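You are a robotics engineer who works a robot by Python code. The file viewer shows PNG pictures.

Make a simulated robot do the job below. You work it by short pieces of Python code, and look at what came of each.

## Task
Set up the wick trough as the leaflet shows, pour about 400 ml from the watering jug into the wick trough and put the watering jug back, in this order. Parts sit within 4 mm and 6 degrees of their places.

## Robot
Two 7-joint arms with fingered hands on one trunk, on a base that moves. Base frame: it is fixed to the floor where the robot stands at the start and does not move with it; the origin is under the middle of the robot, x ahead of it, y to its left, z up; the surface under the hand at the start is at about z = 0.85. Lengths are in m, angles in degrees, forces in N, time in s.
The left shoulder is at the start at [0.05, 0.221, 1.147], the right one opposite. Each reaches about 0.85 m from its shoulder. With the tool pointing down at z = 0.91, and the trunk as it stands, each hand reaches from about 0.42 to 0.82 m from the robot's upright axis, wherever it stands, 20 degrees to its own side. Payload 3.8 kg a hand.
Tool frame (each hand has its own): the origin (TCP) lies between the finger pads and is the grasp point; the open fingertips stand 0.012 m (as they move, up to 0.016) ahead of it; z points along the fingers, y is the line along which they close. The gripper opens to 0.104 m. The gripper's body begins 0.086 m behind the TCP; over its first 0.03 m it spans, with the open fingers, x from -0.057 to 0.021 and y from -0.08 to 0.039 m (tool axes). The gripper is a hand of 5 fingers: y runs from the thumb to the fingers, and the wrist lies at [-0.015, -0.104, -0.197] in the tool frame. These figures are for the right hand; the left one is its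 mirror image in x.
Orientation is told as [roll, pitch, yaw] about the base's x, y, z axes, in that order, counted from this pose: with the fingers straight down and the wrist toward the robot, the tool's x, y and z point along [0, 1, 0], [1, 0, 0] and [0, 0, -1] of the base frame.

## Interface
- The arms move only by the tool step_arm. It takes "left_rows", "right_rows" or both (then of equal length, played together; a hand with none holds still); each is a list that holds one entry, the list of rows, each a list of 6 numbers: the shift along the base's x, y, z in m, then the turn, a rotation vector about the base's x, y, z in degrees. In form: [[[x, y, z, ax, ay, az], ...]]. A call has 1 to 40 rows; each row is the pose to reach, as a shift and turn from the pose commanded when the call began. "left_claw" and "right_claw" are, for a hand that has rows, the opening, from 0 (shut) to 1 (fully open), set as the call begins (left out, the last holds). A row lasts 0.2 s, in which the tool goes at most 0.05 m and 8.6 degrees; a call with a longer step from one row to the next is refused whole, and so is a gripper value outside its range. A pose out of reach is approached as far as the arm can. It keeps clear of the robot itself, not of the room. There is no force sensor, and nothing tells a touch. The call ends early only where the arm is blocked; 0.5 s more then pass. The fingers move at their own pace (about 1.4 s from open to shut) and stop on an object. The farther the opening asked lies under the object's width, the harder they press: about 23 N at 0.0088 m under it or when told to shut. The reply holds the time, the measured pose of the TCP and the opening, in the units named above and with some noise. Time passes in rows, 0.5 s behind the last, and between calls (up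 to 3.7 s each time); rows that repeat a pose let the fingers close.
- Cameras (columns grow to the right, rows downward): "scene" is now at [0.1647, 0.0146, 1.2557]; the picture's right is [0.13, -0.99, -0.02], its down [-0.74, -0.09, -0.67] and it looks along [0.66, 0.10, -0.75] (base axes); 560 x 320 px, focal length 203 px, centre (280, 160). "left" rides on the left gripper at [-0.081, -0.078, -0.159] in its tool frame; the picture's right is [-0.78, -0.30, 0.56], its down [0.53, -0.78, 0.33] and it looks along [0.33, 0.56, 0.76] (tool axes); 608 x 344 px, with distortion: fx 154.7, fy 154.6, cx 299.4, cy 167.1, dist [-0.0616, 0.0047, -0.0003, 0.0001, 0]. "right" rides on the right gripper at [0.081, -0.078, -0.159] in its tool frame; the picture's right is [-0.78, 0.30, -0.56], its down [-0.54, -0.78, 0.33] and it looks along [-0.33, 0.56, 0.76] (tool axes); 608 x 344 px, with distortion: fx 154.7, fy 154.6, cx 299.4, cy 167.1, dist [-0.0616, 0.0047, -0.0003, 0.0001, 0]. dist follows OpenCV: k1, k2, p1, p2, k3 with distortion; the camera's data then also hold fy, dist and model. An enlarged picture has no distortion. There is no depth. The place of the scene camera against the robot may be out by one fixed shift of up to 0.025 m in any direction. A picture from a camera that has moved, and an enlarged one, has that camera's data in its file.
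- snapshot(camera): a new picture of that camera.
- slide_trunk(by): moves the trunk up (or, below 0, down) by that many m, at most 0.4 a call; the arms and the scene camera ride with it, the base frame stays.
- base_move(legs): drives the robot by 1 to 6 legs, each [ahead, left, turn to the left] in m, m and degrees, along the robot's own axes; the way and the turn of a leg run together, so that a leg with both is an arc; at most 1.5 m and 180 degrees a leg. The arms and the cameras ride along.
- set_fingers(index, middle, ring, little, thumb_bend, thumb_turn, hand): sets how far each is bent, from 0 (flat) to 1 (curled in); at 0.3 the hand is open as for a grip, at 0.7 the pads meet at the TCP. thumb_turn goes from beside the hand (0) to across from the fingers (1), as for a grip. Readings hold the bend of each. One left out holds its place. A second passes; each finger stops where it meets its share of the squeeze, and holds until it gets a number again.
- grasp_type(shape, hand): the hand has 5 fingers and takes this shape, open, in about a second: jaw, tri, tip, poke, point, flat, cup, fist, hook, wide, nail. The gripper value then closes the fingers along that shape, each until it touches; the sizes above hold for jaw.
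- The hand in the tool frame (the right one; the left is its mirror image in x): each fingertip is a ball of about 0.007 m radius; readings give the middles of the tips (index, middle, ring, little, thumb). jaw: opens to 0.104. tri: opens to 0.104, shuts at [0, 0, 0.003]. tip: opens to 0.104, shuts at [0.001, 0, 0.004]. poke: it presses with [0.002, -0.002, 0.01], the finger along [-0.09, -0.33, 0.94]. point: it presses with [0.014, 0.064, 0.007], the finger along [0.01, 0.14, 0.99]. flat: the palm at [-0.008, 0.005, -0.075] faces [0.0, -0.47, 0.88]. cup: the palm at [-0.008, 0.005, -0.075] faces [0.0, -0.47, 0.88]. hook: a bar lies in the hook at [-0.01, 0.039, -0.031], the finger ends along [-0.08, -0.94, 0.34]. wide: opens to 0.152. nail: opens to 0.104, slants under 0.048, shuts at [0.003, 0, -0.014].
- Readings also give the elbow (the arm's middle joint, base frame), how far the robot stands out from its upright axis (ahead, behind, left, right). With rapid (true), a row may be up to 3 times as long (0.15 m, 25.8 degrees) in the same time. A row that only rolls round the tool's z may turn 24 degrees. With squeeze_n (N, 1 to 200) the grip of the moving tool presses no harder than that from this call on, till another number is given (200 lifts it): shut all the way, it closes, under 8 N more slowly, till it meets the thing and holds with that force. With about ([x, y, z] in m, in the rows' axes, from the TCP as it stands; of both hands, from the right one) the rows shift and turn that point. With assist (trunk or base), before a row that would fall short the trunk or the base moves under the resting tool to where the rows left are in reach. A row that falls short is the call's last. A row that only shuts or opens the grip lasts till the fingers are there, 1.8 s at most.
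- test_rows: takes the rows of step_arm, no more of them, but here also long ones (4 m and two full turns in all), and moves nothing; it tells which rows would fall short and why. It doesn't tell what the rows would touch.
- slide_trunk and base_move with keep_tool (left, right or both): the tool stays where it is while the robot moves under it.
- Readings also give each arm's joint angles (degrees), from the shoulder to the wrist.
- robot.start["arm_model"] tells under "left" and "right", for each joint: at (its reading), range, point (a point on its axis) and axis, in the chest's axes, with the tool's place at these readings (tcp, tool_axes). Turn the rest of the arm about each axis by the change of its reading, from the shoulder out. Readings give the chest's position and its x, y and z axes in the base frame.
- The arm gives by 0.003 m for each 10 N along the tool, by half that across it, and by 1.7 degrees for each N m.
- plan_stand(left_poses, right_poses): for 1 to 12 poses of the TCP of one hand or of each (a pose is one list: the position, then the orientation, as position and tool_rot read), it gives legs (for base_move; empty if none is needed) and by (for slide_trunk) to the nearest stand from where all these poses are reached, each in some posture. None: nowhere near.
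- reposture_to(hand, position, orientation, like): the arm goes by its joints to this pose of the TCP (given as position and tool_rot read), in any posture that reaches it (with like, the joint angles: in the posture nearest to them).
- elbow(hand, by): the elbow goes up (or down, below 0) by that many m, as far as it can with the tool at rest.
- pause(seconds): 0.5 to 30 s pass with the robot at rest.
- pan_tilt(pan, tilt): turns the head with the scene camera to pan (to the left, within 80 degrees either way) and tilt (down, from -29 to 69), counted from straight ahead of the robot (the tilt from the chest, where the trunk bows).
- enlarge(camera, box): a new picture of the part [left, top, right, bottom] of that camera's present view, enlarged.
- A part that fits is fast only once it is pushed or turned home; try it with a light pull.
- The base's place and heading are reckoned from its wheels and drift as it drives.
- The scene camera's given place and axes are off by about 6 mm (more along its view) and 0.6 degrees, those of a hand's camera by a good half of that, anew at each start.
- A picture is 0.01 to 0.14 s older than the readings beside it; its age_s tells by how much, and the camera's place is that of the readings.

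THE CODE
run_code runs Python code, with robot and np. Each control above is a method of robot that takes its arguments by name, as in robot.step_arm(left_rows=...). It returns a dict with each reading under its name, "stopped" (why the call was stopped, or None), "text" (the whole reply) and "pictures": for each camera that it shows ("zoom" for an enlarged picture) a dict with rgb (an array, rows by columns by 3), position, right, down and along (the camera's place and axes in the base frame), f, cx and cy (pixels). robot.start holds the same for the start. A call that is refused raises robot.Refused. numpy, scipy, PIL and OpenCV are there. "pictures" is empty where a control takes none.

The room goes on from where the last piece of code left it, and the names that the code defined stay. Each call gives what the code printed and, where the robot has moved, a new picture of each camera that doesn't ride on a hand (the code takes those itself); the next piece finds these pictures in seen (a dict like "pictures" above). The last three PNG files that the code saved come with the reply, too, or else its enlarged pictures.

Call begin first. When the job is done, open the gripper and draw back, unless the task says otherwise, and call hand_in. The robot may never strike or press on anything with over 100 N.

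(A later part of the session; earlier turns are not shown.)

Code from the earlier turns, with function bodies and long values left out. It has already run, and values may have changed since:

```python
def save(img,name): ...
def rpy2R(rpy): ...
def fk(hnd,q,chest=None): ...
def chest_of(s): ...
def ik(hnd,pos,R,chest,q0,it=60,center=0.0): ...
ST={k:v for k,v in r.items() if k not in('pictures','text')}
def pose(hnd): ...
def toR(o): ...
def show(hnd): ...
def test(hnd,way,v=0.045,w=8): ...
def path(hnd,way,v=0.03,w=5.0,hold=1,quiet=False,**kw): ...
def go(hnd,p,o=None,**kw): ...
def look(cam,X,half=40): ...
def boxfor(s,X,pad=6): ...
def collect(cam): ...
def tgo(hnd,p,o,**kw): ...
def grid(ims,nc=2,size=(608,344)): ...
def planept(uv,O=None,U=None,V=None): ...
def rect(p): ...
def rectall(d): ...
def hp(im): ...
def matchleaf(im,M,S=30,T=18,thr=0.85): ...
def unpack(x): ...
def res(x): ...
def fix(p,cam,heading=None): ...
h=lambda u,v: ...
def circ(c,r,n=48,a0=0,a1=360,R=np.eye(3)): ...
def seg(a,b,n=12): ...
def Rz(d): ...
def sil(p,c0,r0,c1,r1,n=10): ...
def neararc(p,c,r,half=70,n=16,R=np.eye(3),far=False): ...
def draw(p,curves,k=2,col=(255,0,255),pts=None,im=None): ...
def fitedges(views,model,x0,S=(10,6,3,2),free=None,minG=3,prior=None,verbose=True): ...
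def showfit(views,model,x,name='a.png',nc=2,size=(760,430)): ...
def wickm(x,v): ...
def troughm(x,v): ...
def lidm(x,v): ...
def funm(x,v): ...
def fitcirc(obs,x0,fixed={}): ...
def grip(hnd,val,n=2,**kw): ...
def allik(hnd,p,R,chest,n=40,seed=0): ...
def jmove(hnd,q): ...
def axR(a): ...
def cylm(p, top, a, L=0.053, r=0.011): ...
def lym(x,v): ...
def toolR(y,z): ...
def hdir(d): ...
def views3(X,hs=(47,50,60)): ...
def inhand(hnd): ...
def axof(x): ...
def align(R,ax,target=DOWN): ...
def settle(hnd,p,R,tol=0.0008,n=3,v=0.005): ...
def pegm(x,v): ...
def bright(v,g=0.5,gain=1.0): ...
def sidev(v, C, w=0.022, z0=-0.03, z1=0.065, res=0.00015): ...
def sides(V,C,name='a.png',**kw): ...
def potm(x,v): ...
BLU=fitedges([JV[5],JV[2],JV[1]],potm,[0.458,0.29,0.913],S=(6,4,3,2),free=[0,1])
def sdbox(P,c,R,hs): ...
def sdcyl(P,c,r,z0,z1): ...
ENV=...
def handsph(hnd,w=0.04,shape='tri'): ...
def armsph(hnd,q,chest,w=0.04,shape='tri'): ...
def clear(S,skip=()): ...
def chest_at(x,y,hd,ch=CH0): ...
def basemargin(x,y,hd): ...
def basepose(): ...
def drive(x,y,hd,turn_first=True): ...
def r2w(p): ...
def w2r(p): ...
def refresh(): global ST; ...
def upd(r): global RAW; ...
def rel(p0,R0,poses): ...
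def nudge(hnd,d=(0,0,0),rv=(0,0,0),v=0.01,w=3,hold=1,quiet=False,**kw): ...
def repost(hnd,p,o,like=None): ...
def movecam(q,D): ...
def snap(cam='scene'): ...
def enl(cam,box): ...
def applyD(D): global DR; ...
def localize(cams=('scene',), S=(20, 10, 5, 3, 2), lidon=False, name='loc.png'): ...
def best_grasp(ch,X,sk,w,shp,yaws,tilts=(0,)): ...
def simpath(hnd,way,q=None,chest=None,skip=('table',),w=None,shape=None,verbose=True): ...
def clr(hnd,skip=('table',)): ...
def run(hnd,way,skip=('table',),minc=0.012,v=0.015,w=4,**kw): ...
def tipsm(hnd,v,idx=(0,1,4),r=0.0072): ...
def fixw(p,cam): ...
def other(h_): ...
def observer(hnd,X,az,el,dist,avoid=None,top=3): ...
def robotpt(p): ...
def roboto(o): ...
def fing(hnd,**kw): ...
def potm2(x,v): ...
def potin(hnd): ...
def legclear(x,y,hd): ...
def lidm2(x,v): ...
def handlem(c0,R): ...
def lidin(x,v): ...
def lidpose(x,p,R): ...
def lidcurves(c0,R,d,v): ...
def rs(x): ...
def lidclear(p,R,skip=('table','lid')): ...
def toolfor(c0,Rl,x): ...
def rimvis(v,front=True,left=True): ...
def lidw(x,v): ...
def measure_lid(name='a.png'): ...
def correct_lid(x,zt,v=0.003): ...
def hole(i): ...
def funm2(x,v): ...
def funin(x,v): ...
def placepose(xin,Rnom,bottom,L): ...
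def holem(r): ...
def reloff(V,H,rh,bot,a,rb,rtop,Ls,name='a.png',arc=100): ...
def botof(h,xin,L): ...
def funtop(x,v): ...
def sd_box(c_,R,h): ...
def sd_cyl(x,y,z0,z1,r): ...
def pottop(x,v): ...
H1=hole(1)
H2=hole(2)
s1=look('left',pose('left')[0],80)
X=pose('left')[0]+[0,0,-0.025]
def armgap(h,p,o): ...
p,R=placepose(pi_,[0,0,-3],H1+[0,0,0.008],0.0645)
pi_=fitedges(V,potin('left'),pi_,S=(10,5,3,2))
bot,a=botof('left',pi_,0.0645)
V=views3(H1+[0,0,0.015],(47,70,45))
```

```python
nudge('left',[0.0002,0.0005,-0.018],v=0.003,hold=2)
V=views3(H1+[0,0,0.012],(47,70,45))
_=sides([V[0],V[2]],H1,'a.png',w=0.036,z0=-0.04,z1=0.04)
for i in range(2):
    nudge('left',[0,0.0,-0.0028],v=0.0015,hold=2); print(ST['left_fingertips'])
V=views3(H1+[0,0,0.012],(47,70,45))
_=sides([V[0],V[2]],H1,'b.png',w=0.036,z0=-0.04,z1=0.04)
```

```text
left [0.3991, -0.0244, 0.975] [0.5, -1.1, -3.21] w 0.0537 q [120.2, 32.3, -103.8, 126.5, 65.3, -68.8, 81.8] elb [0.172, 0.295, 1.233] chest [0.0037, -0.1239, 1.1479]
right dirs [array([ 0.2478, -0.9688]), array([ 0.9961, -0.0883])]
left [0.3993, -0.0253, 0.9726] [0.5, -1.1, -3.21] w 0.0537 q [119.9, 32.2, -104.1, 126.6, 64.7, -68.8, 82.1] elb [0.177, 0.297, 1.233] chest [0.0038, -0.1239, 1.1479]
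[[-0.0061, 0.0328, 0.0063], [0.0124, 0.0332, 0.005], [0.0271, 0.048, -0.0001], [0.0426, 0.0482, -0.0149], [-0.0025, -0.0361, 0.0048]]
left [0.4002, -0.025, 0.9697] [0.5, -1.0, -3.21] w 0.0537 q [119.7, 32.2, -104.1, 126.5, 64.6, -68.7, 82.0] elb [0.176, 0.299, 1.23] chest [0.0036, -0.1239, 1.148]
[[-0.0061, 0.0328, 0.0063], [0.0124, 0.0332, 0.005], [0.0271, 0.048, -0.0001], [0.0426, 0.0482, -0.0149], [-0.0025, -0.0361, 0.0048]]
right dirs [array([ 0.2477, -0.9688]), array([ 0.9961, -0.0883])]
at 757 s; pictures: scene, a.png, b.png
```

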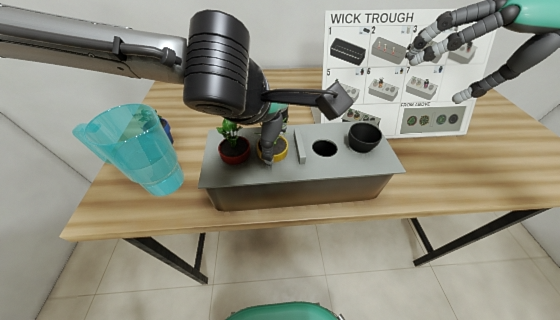

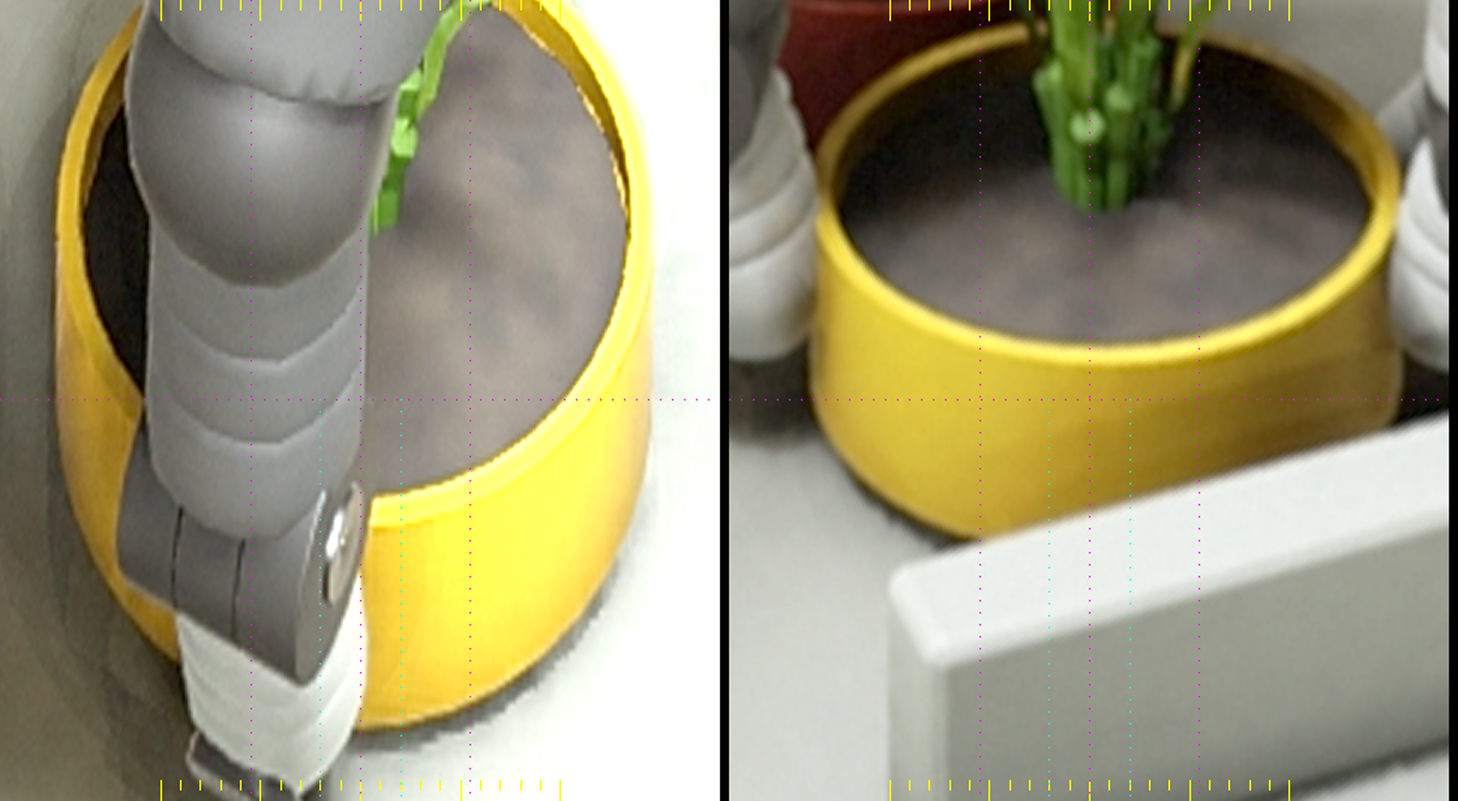

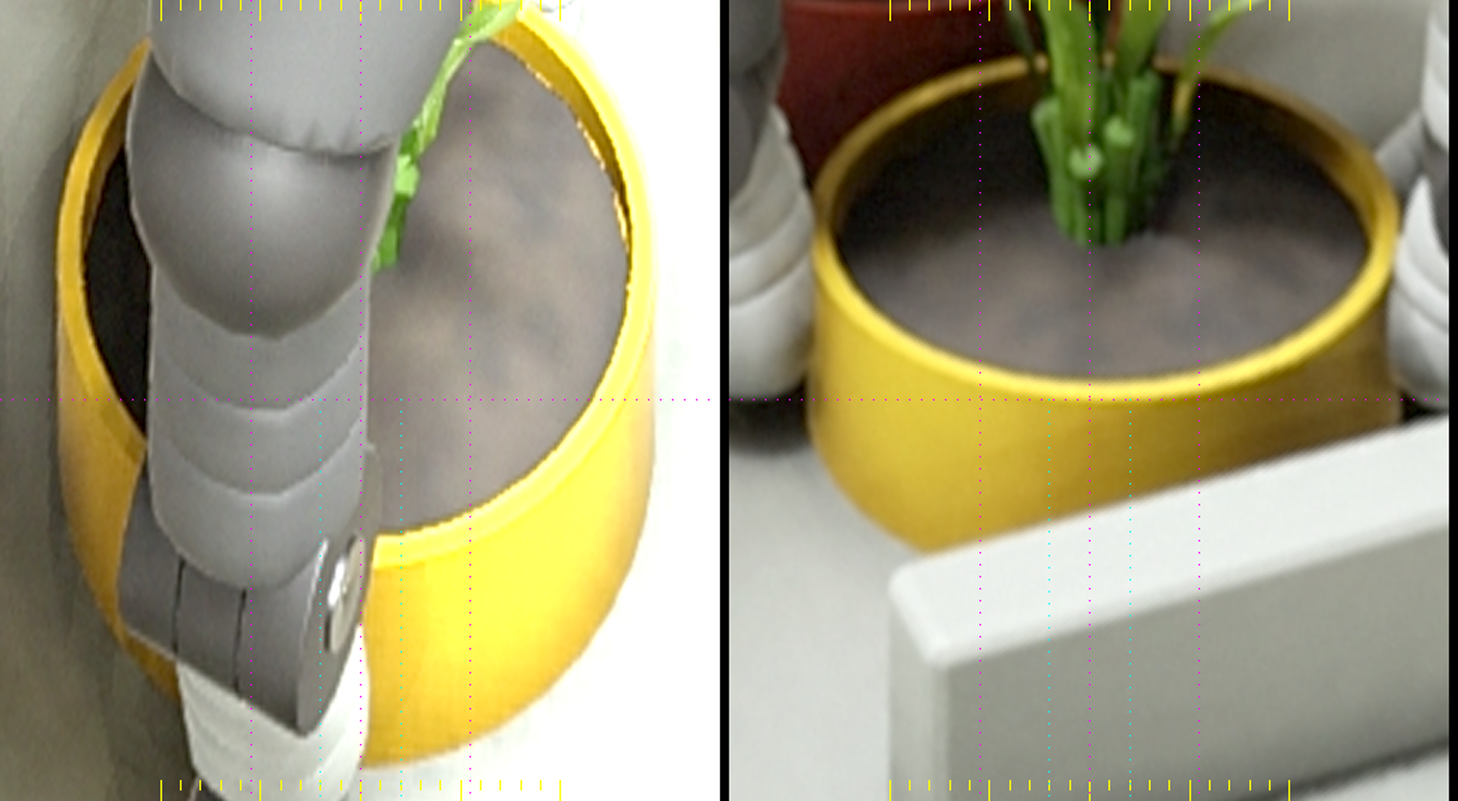

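```python
nudge('left',[0,0,0.001],v=0.0015,hold=1)
fing('left',index=0.38,middle=0.38,thumb_bend=0.37)
nudge('left',[0,0.0,0.03],v=0.005,hold=0)
nudge('left',[0,0.0,0.10],v=0.010,hold=1)
V=views3(H1+[0,0,0.02],(47,60,45))
pt=fitedges(V,pottop,[H1[0],H1[1],0.9725,0,0],S=(10,5,3,2)); print(pt[:3]-H1)
showfit(V,pottop,pt)
ENV['yel']=sd_cyl(H1[0],H1[1],0.95,1.04,0.033)
for yaw in(-20,0,17,30):
    o=[0,0,yaw]; off=-rpy2R(o)@np.array([0.0015,0,0]); P=np.array([BLU[0],BLU[1],0.9115])+off
    print(yaw); simpath('left',[([0.47,0.05,1.12],[0,0,-3]),(P+[0,0,0.21],o),(P,o),(P+[0,0,0.15],o)],skip=('table','blue'),w=0.081,shape='jaw')
```

```text
left [0.4002, -0.025, 0.9697] [0.5, -1.0, -3.21] w 0.0537 q [119.7, 32.2, -104.1, 126.5, 64.6, -68.7, 82.0] elb [0.176, 0.299, 1.23] chest [0.0036, -0.1239, 1.1479]
left fingers w 0.0837 bend [0.38, 0.39, 0.39, 0.39, 0.35, 0.99] tips [[-0.0063, 0.0485, 0.0038], [0.0112, 0.0474, 0.0042], [0.0271, 0.048, -0.0001], [0.0426, 0.0482, -0.0149], [0.0012, -0.0506, 0.004]]
left [0.4001, -0.0246, 1.0005] [0.5, -0.9, -3.41] w 0.0844 q [121.8, 33.0, -100.8, 125.8, 69.5, -70.4, 78.9] elb [0.171, 0.296, 1.24] chest [0.0036, -0.1239, 1.148]
left [0.3996, -0.0253, 1.101] [0.4, -1.1, -3.31] w 0.0844 q [130.5, 33.2, -91.8, 119.2, 85.5, -76.2, 69.8] elb [0.15, 0.291, 1.277] chest [0.0034, -0.1258, 1.1457]
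fit [ 0.3989 -0.0233  0.971  -1.2401 -0.3053] n 161 med|e| 0.7
[0.0012 0.0006 0.0165]
-20
[0.47 0.05 1.12] [-0.  0. -3.] err 0.0001 q [127.  37. -93. 104.  88. -74.  51.] elb [0.14 0.31 1.26] clear 0.052 yel 11
[0.459 0.292 1.122] [ -0.   0. -20.] err 0.0001 q [120.  61. -89.  87. 105. -73.  -9.] elb [0.06 0.37 1.2 ] clear 0.076 red 11
[0.459 0.292 0.912] [ -0.   0. -20.] err 0.0001 q [102.  66. -99.  96.  97. -47. -10.] elb [0.04 0.38 1.14] clear 0.020 jug 9
[0.459 0.292 1.062] [ -0.   0. -20.] err 0.0001 q [115.  64. -92.  92. 103. -66.  -9.] elb [0.05 0.38 1.18] clear 0.026 jug 9
0
[0.47 0.05 1.12] [-0.  0. -3.] err 0.0001 q [127.  37. -93. 104.  88. -74.  51.] elb [0.14 0.31 1.26] clear 0.052 yel 11
[0.459 0.292 1.122] [0. 0. 0.] err 0.0001 q [124.  61. -94.  94.  93. -73.  17.] elb [0.05 0.37 1.21] clear 0.076 red 11
[0.459 0.292 0.912] [-0.  0. -0.] err 0.0001 q [ 107.   67. -105.  103.   76.  -48.   26.] elb [0.04 0.38 1.15] clear 0.012 jug 2
[0.459 0.292 1.062] [0. 0. 0.] err 0.0001 q [120.  65. -97.  99.  89. -66.  20.] elb [0.04 0.38 1.19] clear 0.015 jug 2
17
[0.47 0.05 1.12] [-0.  0. -3.] err 0.0001 q [127.  37. -93. 104.  88. -74.  51.] elb [0.14 0.31 1.26] clear 0.052 yel 11
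[0.46  0.292 1.122] [ 0.  0. 17.] err 0.0001 q [128.  60. -97.  97.  84. -77.  39.] elb [0.05 0.37 1.22] clear 0.076 red 11
[0.46  0.292 0.912] [ 0.  0. 17.] err 0.0001 q [ 110.   65. -109.  107.   63.  -55.   53.] elb [0.05 0.38 1.16] clear 0.001 jug 2
[0.46  0.292 1.062] [ 0.  0. 17.] err 0.0001 q [ 123.   63. -100.  103.   79.  -71.   42.] elb [0.05 0.38 1.2 ] clear 0.004 jug 2
30
[0.47 0.05 1.12] [-0.  0. -3.] err 0.0001 q [127.  37. -93. 104.  88. -74.  51.] elb [0.14 0.31 1.26] clear 0.052 yel 11
[0.46  0.292 1.122] [ 0.  0. 30.] err 0.0001 q [ 130.   57. -100.   98.   79.  -82.   54.] elb [0.06 0.36 1.23] clear 0.076 red 11
[0.46  0.292 0.912] [ 0.  0. 30.] err 0.0001 q [ 112.   61. -111.  107.   58.  -62.   70.] elb [0.06 0.38 1.17] clear -0.005 jug 2
[0.46  0.292 1.062] [ 0.  0. 30.] err 0.0001 q [ 125.   60. -103.  103.   74.  -76.   58.] elb [0.06 0.37 1.21] clear -0.001 jug 2
at 763 s; pictures: scene, a.png
```

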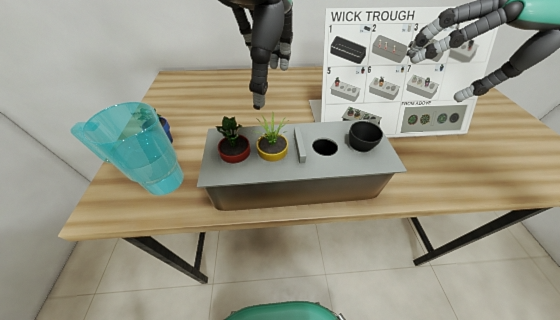

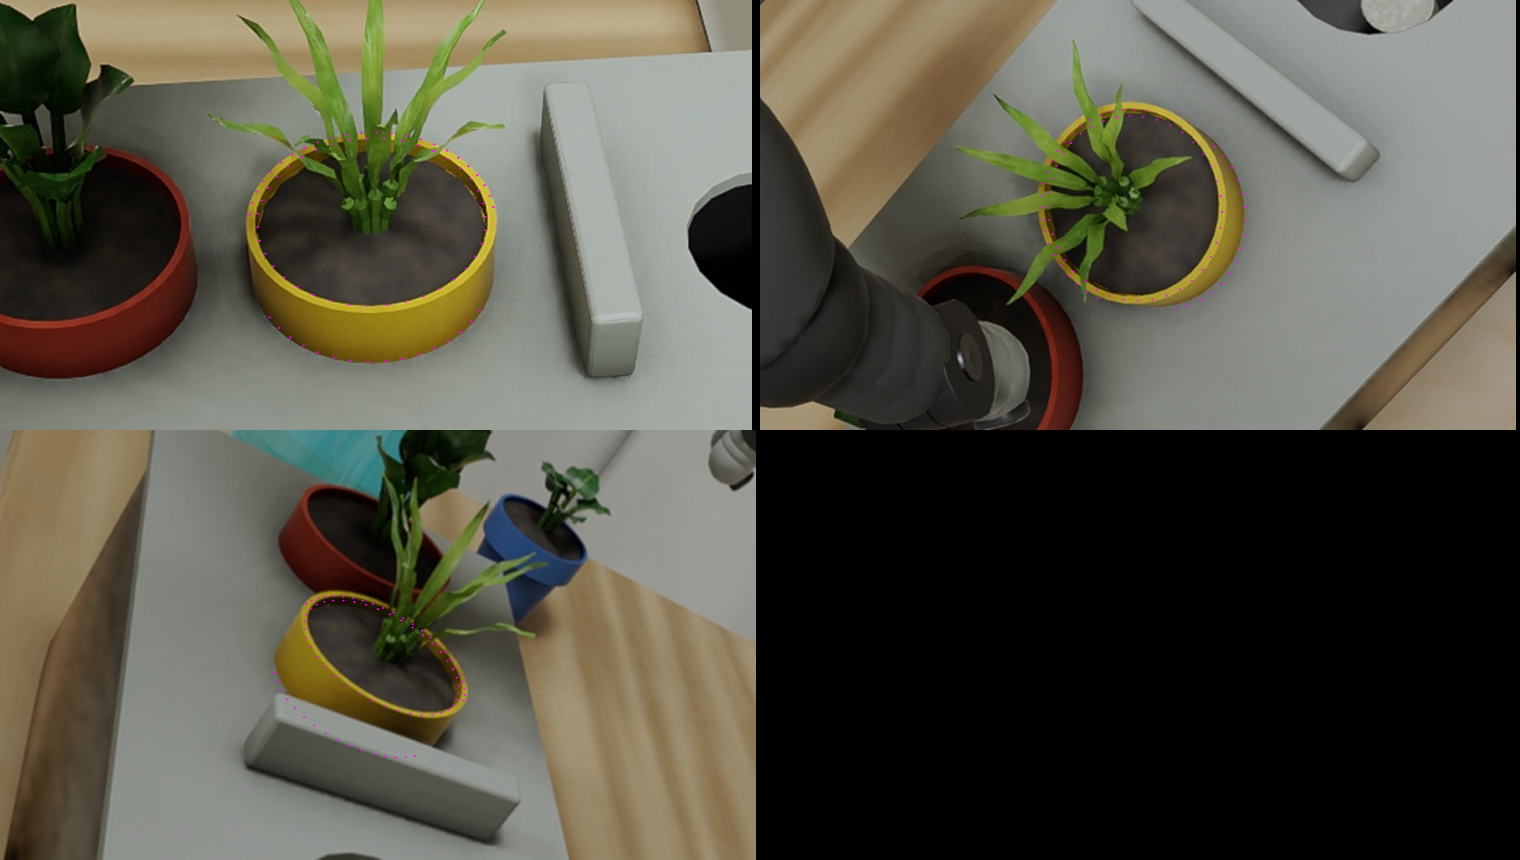

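```python
for yaw in(-60,-75,-90,-105):
    o=[0,0,yaw]; off=-rpy2R(o)@np.array([0.0015,0,0]); P=np.array([BLU[0],BLU[1],0.9115])+off
    print(yaw); simpath('left',[([0.47,0.05,1.12],[0,0,-3]),(P+[0,0,0.21],o),(P,o),(P+[0,0,0.15],o)],skip=('table','blue'),w=0.081,shape='jaw')
for yp in(0,-10):
    simpath('left',[([0.5,0.15,1.12],[0,0,-30]),(H2+[0.03,0,0.165],[0,0,yp]),(H2+[0,0,0.11],[0,0,yp]),(H2+[0,0,0.017],[0,0,yp])],skip=('table','blue','lid','trough'),w=0.081,shape='jaw')
```

```text
-60
[0.47 0.05 1.12] [-0.  0. -3.] err 0.0001 q [127.  37. -93. 104.  88. -74.  51.] elb [0.14 0.31 1.26] clear 0.052 yel 11
[0.458 0.293 1.122] [ -0.   0. -60.] err 0.0002 q [113.  49. -82.  63. 122. -92. -55.] elb [0.11 0.35 1.2 ] clear 0.076 red 11
[0.458 0.293 0.912] [ -0.   0. -60.] err 0.0001 q [ 93.  56. -87.  74. 121. -70. -66.] elb [0.09 0.37 1.12] clear 0.035 jug 9
[0.458 0.293 1.062] [ -0.   0. -60.] err 0.0002 q [107.  53. -83.  70. 122. -85. -57.] elb [0.1  0.36 1.17] clear 0.041 jug 9
-75
[0.47 0.05 1.12] [-0.  0. -3.] err 0.0001 q [127.  37. -93. 104.  88. -74.  51.] elb [0.14 0.31 1.26] clear 0.052 yel 11
[0.458 0.293 1.122] [ -0.   0. -75.] err 0.0002 q [ 113.   42.  -81.   52.  124. -102.  -71.] elb [0.14 0.33 1.2 ] clear 0.076 red 11
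[0.458 0.293 0.912] [ -0.   0. -75.] err 0.0002 q [ 92.  50. -85.  64. 123. -81. -81.] elb [0.12 0.35 1.12] clear 0.044 jug 9
[0.458 0.293 1.062] [ -0.   0. -75.] err 0.0002 q [107.  47. -82.  59. 124. -96. -72.] elb [0.13 0.34 1.18] clear 0.046 jug 7
-90
[0.47 0.05 1.12] [-0.  0. -3.] err 0.0001 q [127.  37. -93. 104.  88. -74.  51.] elb [0.14 0.31 1.26] clear 0.052 yel 11
[0.458 0.293 1.122] [  0.   0. -90.] err 0.0002 q [ 114.   34.  -83.   37.  125. -113.  -88.] elb [0.18 0.3  1.21] clear 0.076 red 11
[0.458 0.293 0.912] [ -0.   0. -90.] err 0.0002 q [ 94.  43. -86.  54. 124. -92. -96.] elb [0.15 0.33 1.12] clear 0.036 jug 16
[0.458 0.293 1.062] [ -0.   0. -90.] err 0.0002 q [ 108.   39.  -84.   48.  125. -106.  -88.] elb [0.16 0.32 1.18] clear 0.036 jug 16
-105
[0.47 0.05 1.12] [-0.  0. -3.] err 0.0001 q [127.  37. -93. 104.  88. -74.  51.] elb [0.14 0.31 1.26] clear 0.052 yel 11
[0.458 0.294 1.122] [   0.    0. -105.] err 0.0112 q [ 128.   25. -133.   33.  162. -113. -112.] elb [0.18 0.27 1.26] clear 0.076 red 11
[0.458 0.294 0.912] [   0.    0. -105.] err 0.0093 q [ 112.   29. -136.   42.  160.  -94. -122.] elb [0.19 0.29 1.18] clear 0.023 jug 16
[0.458 0.294 1.062] [   0.    0. -105.] err 0.0002 q [ 123.   26. -134.   34.  162. -110. -115.] elb [0.19 0.27 1.23] clear 0.023 jug 16
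[0.5  0.15 1.12] [ -0.   0. -30.] err 0.0001 q [118.  45. -87.  88. 105. -70.  -2.] elb [0.13 0.34 1.22] clear 0.051 yel 11
[ 0.458 -0.124  1.12 ] [0. 0. 0.] err 0.0001 q [132.   9. -93.  95.  88. -77.  72.] elb [0.21 0.19 1.3 ] clear 0.069 yel 11
[ 0.428 -0.124  1.064] [-0.  0. -0.] err 0.0001 q [130.  12. -97. 106.  83. -74.  82.] elb [0.21 0.2  1.29] clear 0.064 yel 11
[ 0.428 -0.124  0.972] [0. 0. 0.] err 0.0001 q [ 124.    9. -105.  110.   72.  -68.   91.] elb [0.23 0.19 1.26] clear 0.022 handle 26
[0.5  0.15 1.12] [ -0.   0. -30.] err 0.0001 q [118.  45. -87.  88. 105. -70.  -2.] elb [0.13 0.34 1.22] clear 0.051 yel 11
[ 0.458 -0.124  1.12 ] [  0.   0. -10.] err 0.0001 q [130.  12. -92.  96.  89. -72.  62.] elb [0.21 0.2  1.29] clear 0.069 yel 11
[ 0.428 -0.124  1.064] [ -0.   0. -10.] err 0.0001 q [129.  15. -96. 107.  84. -69.  71.] elb [0.21 0.21 1.28] clear 0.056 yel 11
[ 0.428 -0.124  0.972] [ -0.   0. -10.] err 0.0001 q [ 122.   13. -105.  111.   71.  -63.   81.] elb [0.22 0.21 1.25] clear 0.016 handle 12
at 763 s; pictures: none, as the robot has not moved
```

```python
o=[0,0,-68]; offL=-rpy2R(o)@np.array([0.0015,0,0]); P=np.array([BLU[0],BLU[1],0.9115])+offL
run('left',[([0.47,0.03,1.13],[0,0,-5]),(P+[0.01,0,0.21],o),(P+[0,0,0.095],o)],skip=('table',),v=0.015)
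settle('left',P+[0,0,0.095],o)
X=np.array([BLU[0],BLU[1],0.92])
V=views3(X,(47,60,30))
x0=[BLU[0],BLU[1],0.9145,0.0293,0.0272,0.018]
xl=fitedges(V[1:2],potm2,x0,free=[0,1],S=(20,10,5,3,2))
showfit(V,potm2,xl)
```

```text
[0.47 0.03 1.13] [-0.  0. -5.] err 0.0001 q [128.  34. -92. 103.  89. -74.  50.] elb [0.15 0.3  1.26] clear 0.053 yel 11
[0.468 0.293 1.122] [ -0.   0. -68.] err 0.0002 q [112.  43. -80.  53. 123. -98. -65.] elb [0.14 0.33 1.2 ] clear 0.085 red 11
[0.458 0.293 1.006] [ -0.   0. -68.] err 0.0001 q [101.  52. -82.  68. 122. -85. -68.] elb [0.11 0.36 1.15] clear 0.024 blue 14
left [0.4695, 0.0298, 1.1296] [0.1, 0.2, -4.81] w 0.0844 q [127.4, 34.1, -91.6, 102.7, 88.8, -74.5, 50.3] elb [0.153, 0.297, 1.262] chest [0.0036, -0.1257, 1.1461]
left [0.4666, 0.2927, 1.122] [0.1, -0.3, -68.01] w 0.0844 q [110.1, 43.6, -77.4, 54.6, 120.9, -97.9, -64.2] elb [0.141, 0.333, 1.196] chest [0.0014, -0.125, 1.1507]
left [0.4582, 0.2923, 1.0054] [0.0, -0.3, -67.91] w 0.0844 q [98.8, 52.1, -80.1, 68.1, 120.9, -85.4, -67.5] elb [0.106, 0.36, 1.151] chest [0.0024, -0.125, 1.1486]
clear now 0.023 blue 11
left [0.4583, 0.2942, 1.0067] [-0.4, -0.2, -67.81] w 0.0844 q [98.8, 51.9, -80.0, 67.4, 120.9, -85.9, -67.5] elb [0.111, 0.36, 1.151] chest [0.0023, -0.1249, 1.1486]
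fit [0.4586 0.2928 0.9145 0.0293 0.0272 0.018 ] n 65 med|e| 0.26
at 774 s; pictures: scene, a.png
```

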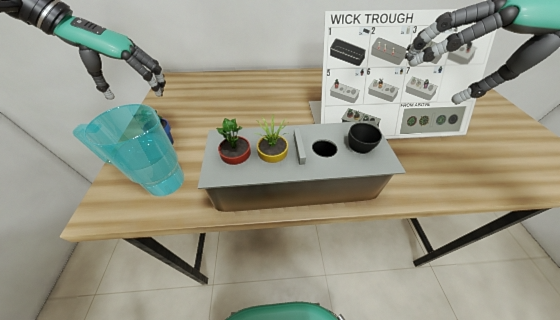

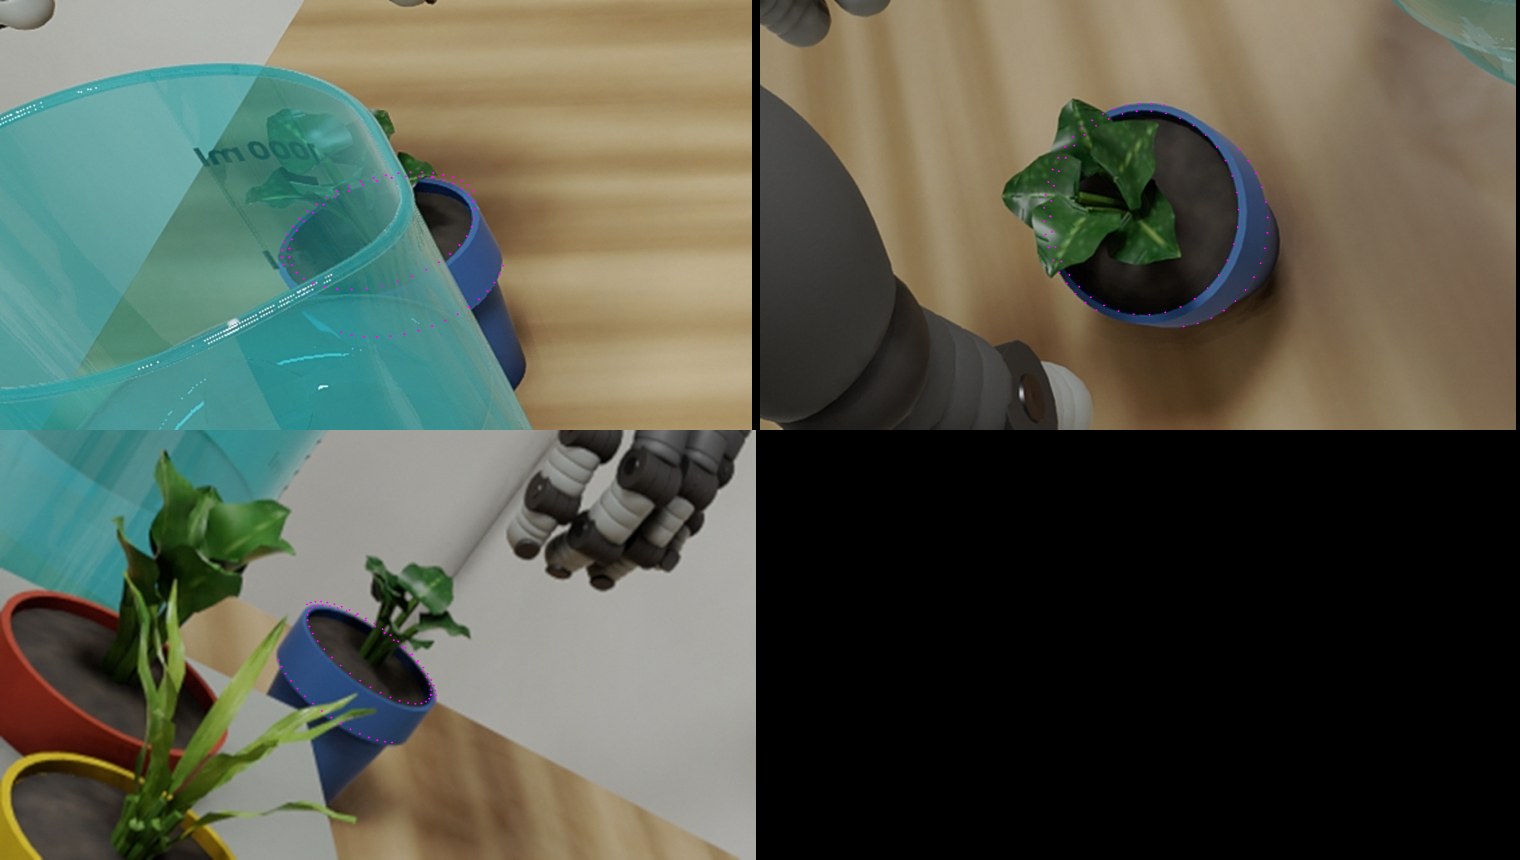

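```python
BP=np.array([0.4582,0.2932,0.9145]); P=np.array([BP[0],BP[1],0.9115])+offL
go('left',P+[0,0,0.03],o,v=0.007); settle('left',P+[0,0,0.03],o); clr('left',('table','blue'))
go('left',P,o,v=0.005); settle('left',P,o)
V=views3(X,(47,80,30))
xl=fitedges(V[1:2],potm2,[BP[0],BP[1],0.9145,0.0293,0.0272,0.018],free=[0,1],S=(10,5,3,2))
sl=snap('left')
save(grid([draw(v,potm2(xl,v)+tipsm('left',v)) for v in V]+[sl['rgb']],2,(760,430)),'a.png')
print(pose('left')[1].T@(xl[:3]-pose('left')[0]))
```

```text
left [0.4566, 0.2931, 0.9409] [0.2, 0.0, -68.21] w 0.0844 q [94.1, 53.7, -83.1, 70.3, 121.0, -78.9, -71.2] elb [0.103, 0.36, 1.128] chest [0.0033, -0.1244, 1.1457]
left [0.4566, 0.2931, 0.9409] [0.2, 0.0, -68.21] w 0.0844 q [94.1, 53.7, -83.1, 70.3, 121.0, -78.9, -71.2] elb [0.103, 0.36, 1.128] chest [0.0033, -0.1244, 1.1457]
clear now 0.047 jug 7
left [0.4583, 0.2937, 0.9136] [0.2, 0.0, -68.21] w 0.0844 q [90.8, 53.1, -83.0, 69.6, 120.4, -76.5, -73.2] elb [0.108, 0.361, 1.115] chest [0.0033, -0.1244, 1.1457]
left [0.4563, 0.2934, 0.9115] [0.1, -0.4, -68.11] w 0.0844 q [90.5, 53.2, -82.6, 69.5, 120.8, -76.6, -73.5] elb [0.1, 0.365, 1.117] chest [0.0032, -0.1244, 1.1457]
fit [0.4566 0.2929 0.9145 0.0293 0.0272 0.018 ] n 52 med|e| 0.4
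[ 0.0001  0.0006 -0.003 ]
at 780 s; pictures: scene, a.png
```

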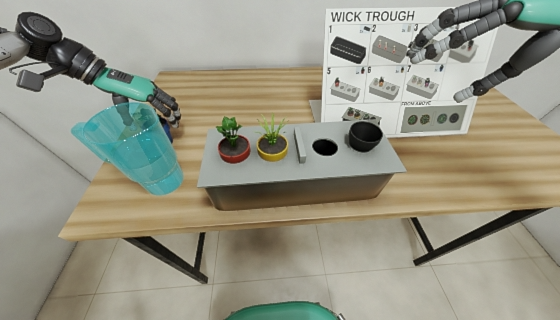

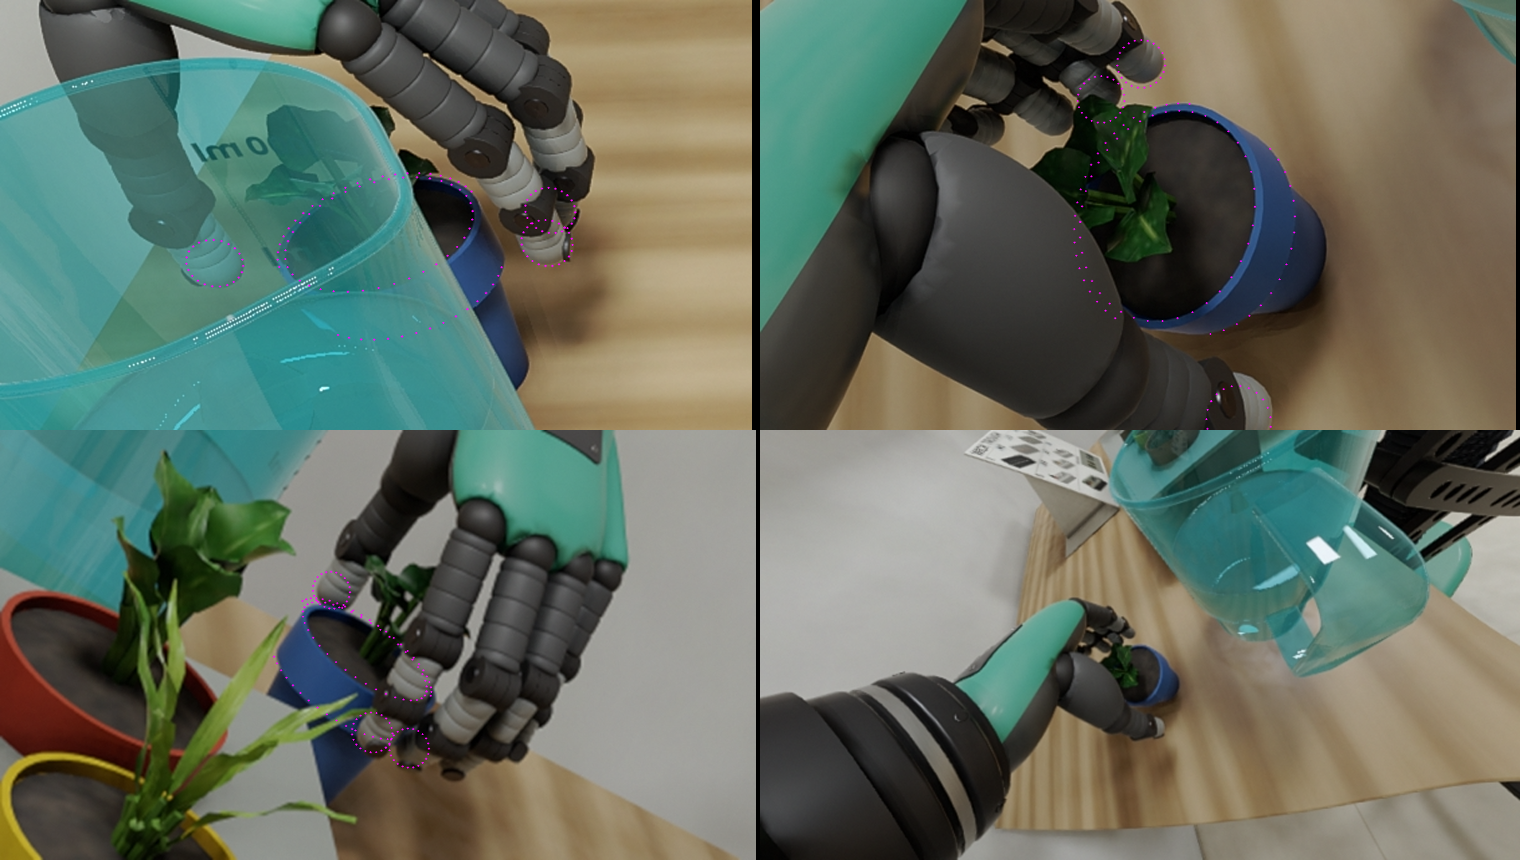

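```python
JV2=[look('left',[0.335,0.28,0.97],150)]
nudge('left',[-0.0012,-0.0005,0],v=0.002)
fing('left',index=0.56,middle=0.56,thumb_bend=0.54)
nudge('left',[0,0,0.015],v=0.004,hold=1); print(ST['left_fingertips'])
s1=look('left',pose('left')[0],80)
if 0.048<ST['left_width']<0.06:
    nudge('left',[0.02,0.005,0.05],v=0.008,hold=1)
    JV2.append(look('left',[0.335,0.28,0.97],120))
    nudge('left',[0.02,0.005,0.11],v=0.012,hold=2); print(ST['left_fingertips'])
X=pose('left')[0]+[0,0,-0.025]
V=views3(X,(47,80,40))
pi_=fitedges(V,potin('left'),[0.002,0,-0.002,0,0],S=(20,10,5,3,2))
save(grid([draw(v,potin('left')(pi_,v)) for v in V]+[s1['rgb']],2,(760,430)),'a.png')
save(grid([v['rgb'] for v in JV2],2,(760,430)),'b.png')
```

```text
left [0.4563, 0.2934, 0.9124] [0.1, -0.4, -68.11] w 0.0844 q [90.4, 53.5, -82.6, 69.9, 120.8, -76.5, -73.3] elb [0.101, 0.365, 1.12] chest [0.0032, -0.1243, 1.1457]
left fingers w 0.0532 bend [0.48, 0.49, 0.39, 0.39, 0.46, 0.99] tips [[-0.0057, 0.0344, 0.0043], [0.011, 0.035, 0.005], [0.0271, 0.048, -0.0001], [0.0426, 0.0482, -0.0149], [-0.0018, -0.0343, 0.0044]]
left [0.4537, 0.2926, 0.9273] [0.0, -0.4, -68.11] w 0.0533 q [92.6, 53.8, -83.8, 70.1, 121.8, -77.4, -72.7] elb [0.103, 0.363, 1.127] chest [0.0015, -0.1235, 1.1459]
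[[-0.0064, 0.0344, 0.0047], [0.0114, 0.0344, 0.0039], [0.0271, 0.048, -0.0001], [0.0426, 0.0482, -0.0149], [-0.0027, -0.0344, 0.004]]
left [0.4747, 0.299, 0.9778] [0.0, -0.4, -68.11] w 0.0533 q [97.0, 48.5, -81.4, 61.8, 121.0, -84.1, -71.7] elb [0.127, 0.35, 1.14] chest [0.0018, -0.1234, 1.1459]
left [0.4947, 0.3034, 1.0888] [0.1, 0.1, -68.11] w 0.0533 q [108.9, 37.6, -80.1, 43.6, 120.4, -97.2, -71.0] elb [0.164, 0.318, 1.193] chest [0.0018, -0.1235, 1.1459]
[[-0.0064, 0.0344, 0.0047], [0.0114, 0.0344, 0.0039], [0.0271, 0.048, -0.0001], [0.0426, 0.0482, -0.0149], [-0.0027, -0.0344, 0.004]]
fit [ 0.001  -0.0001 -0.0006 -0.1718  0.7927] n 172 med|e| 0.59
at 788 s; pictures: scene, a.png, b.png
```

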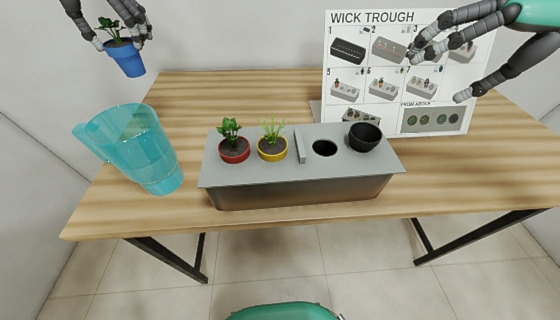

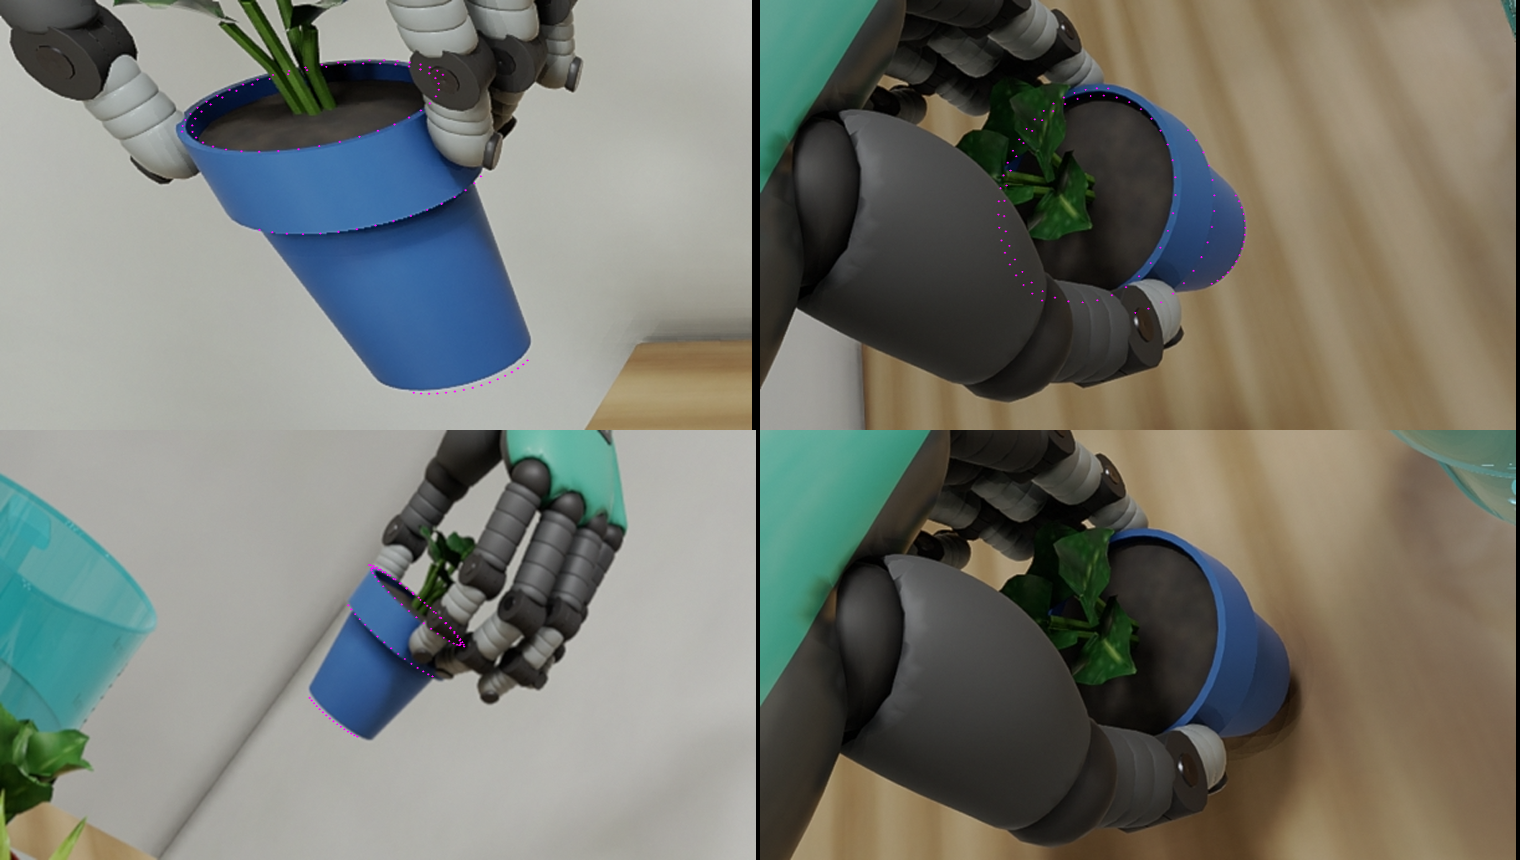

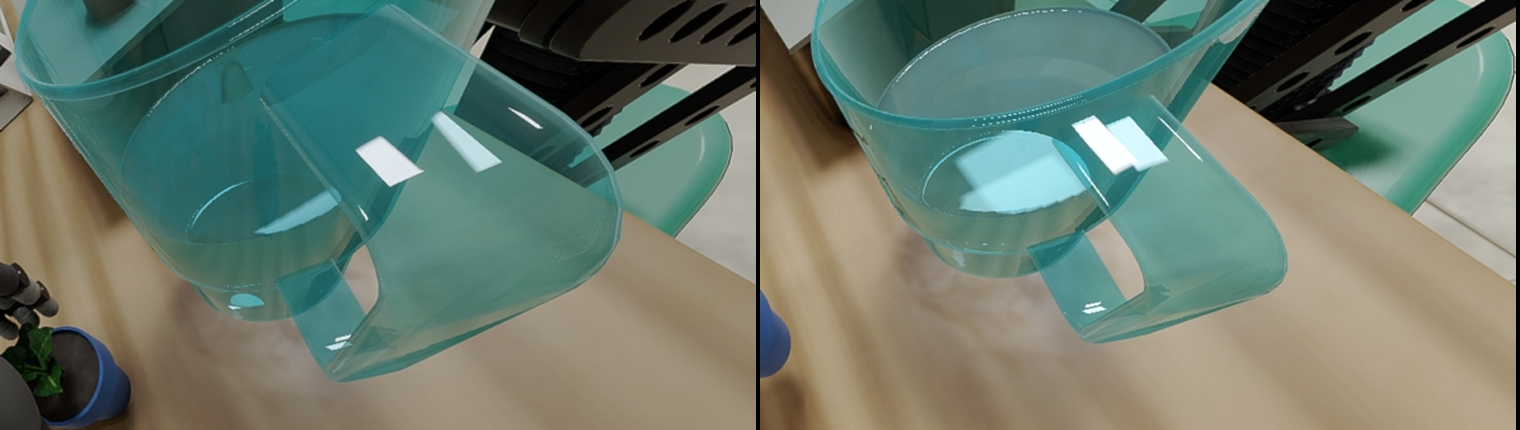

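```python
ENV.pop('blue',None)
run('right',[([0.48,-0.345,1.10],[0,-30,85])])
p,R=placepose(pi_,[0,0,-3],H2+[0,0,0.06],0.0645); print('gap',armgap('left',p,R))
run('left',[([0.53,0.17,1.125],[0,0,-35]),([0.51,-0.08,1.125],R),(p,R)],v=0.014)
p,R=placepose(pi_,[0,0,-3],H2+[0,0,0.008],0.0645)
go('left',p,R,v=0.006); settle('left',p,R)
V=views3(H2+[0,0,0.025],(47,70,45))
pi_=fitedges(V,potin('left'),pi_,S=(10,5,3,2))
bot,a=botof('left',pi_,0.0645); print(bot-H2,a)
o_=reloff(V,H2,0.0255,bot,a,0.019,0.0225,0.032)
```

```text
[ 0.48  -0.345  1.1  ] [ -0. -30.  85.] err 0.0001 q [106. 100. -83. 102. 153. -74. -67.] elb [ 0.17 -0.61  1.14] clear 0.112 funnel 11
right [0.4807, -0.3463, 1.099] [0.1, -30.0, 85.19] w 0.0844 q [103.9, 99.9, -82.2, 102.1, 153.0, -74.1, -67.8] elb [0.169, -0.612, 1.148] chest [0.0017, -0.1234, 1.1459]
clear now 0.145 funnel 14
gap 0.14383549455564082
[0.53  0.17  1.125] [  0.   0. -35.] err 0.0001 q [116.  39. -86.  74. 108. -72. -15.] elb [0.15 0.32 1.22] clear 0.109 jug 11
[ 0.51  -0.08   1.125] [ 0.  1. -3.] err 0.0001 q [129.  11. -95.  85.  90. -73.  57.] elb [0.21 0.2  1.29] clear 0.088 yel 11
[ 0.428 -0.125  1.078] [ 0.  1. -3.] err 0.0000 q [131.  12. -96. 104.  86. -73.  76.] elb [0.2 0.2 1.3] clear 0.065 yel 11
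left [0.5306, 0.1681, 1.1247] [0.1, -0.2, -35.21] w 0.0533 q [117.2, 39.8, -87.5, 74.8, 109.9, -71.4, -15.0] elb [0.151, 0.323, 1.215] chest [0.004, -0.1245, 1.1443]
left [0.5128, -0.0807, 1.1246] [0.1, 0.8, -2.81] w 0.0533 q [129.1, 11.5, -95.4, 85.5, 89.8, -72.6, 57.6] elb [0.209, 0.198, 1.288] chest [0.0021, -0.1248, 1.1482]
left [0.4262, -0.1225, 1.0774] [0.0, 0.6, -2.71] w 0.0533 q [132.3, 12.2, -96.5, 105.1, 86.7, -72.4, 77.1] elb [0.201, 0.201, 1.3] chest [0.0023, -0.1252, 1.1459]
clear now 0.065 yel 22
left [0.4286, -0.1263, 1.0284] [0.1, 0.8, -3.31] w 0.0533 q [128.7, 11.0, -101.1, 107.8, 80.7, -68.5, 81.9] elb [0.213, 0.199, 1.288] chest [0.0028, -0.125, 1.1464]
left [0.4279, -0.1247, 1.0258] [-0.1, 0.8, -3.01] w 0.0533 q [128.5, 11.2, -101.2, 108.0, 80.4, -68.5, 82.2] elb [0.216, 0.197, 1.282] chest [0.0028, -0.1249, 1.1464]
fit [ 0.0018  0.0015 -0.0016 -0.3155 -0.7233] n 163 med|e| 0.42
[-0.0007  0.0003  0.0084] [-0.0269 -0.0058 -0.9996]
e [-0.11 -0.99] lat mm 0.3 depth mm -2.97 hole [0.1 0.4]
e [ 0.69 -0.72] lat mm -0.2 depth mm -2.16 hole [1.8 1. ]
e [ 0.99 -0.11] lat mm -3.12 depth mm -1.17 hole [2.5 2.7]
offset mm [-2.43 -0.67]
at 804 s; pictures: scene, a.png
```

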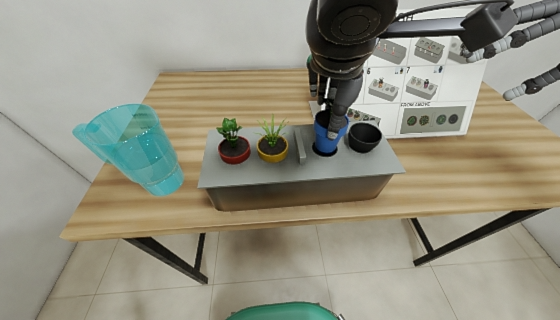

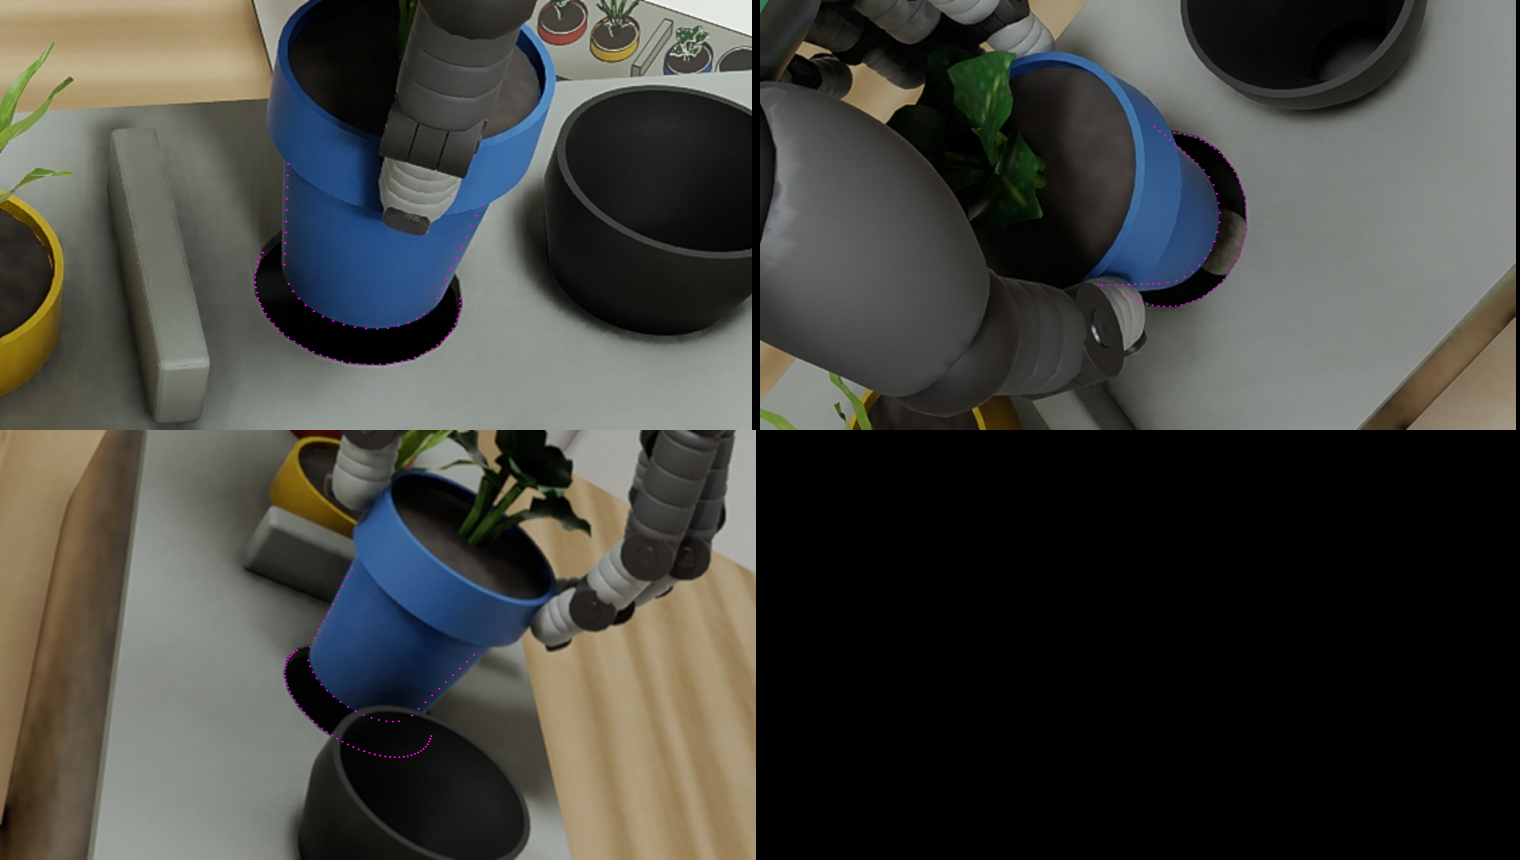

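```python
nudge('left',[-0.0002,0.0,-0.003],rv=[0.25,-1.1,0],v=0.002,w=0.6,hold=1)
nudge('left',[0,0,-0.028],v=0.004,hold=2)
V=views3(H2+[0,0,0.015],(47,70,45))
_=sides([V[0],V[2]],H2,'b.png',w=0.036,z0=-0.03,z1=0.05)
print(ST['left_fingertips'])
```

```text
left [0.4283, -0.1243, 1.0224] [0.3, -0.1, -2.91] w 0.0533 q [128.5, 11.3, -101.7, 109.0, 78.7, -68.2, 83.6] elb [0.216, 0.197, 1.282] chest [0.0028, -0.125, 1.1464]
left [0.4282, -0.1254, 0.9946] [0.3, -0.1, -2.91] w 0.0533 q [127.3, 10.2, -104.6, 109.9, 75.6, -66.1, 86.7] elb [0.218, 0.197, 1.277] chest [0.0024, -0.1269, 1.1473]
right dirs [array([-0.1125, -0.9936]), array([ 0.9944, -0.1056])]
[[-0.0064, 0.0344, 0.0047], [0.0114, 0.0344, 0.0039], [0.0271, 0.048, -0.0001], [0.0426, 0.0482, -0.0149], [-0.0027, -0.0344, 0.004]]
at 807 s; pictures: scene, b.png
```

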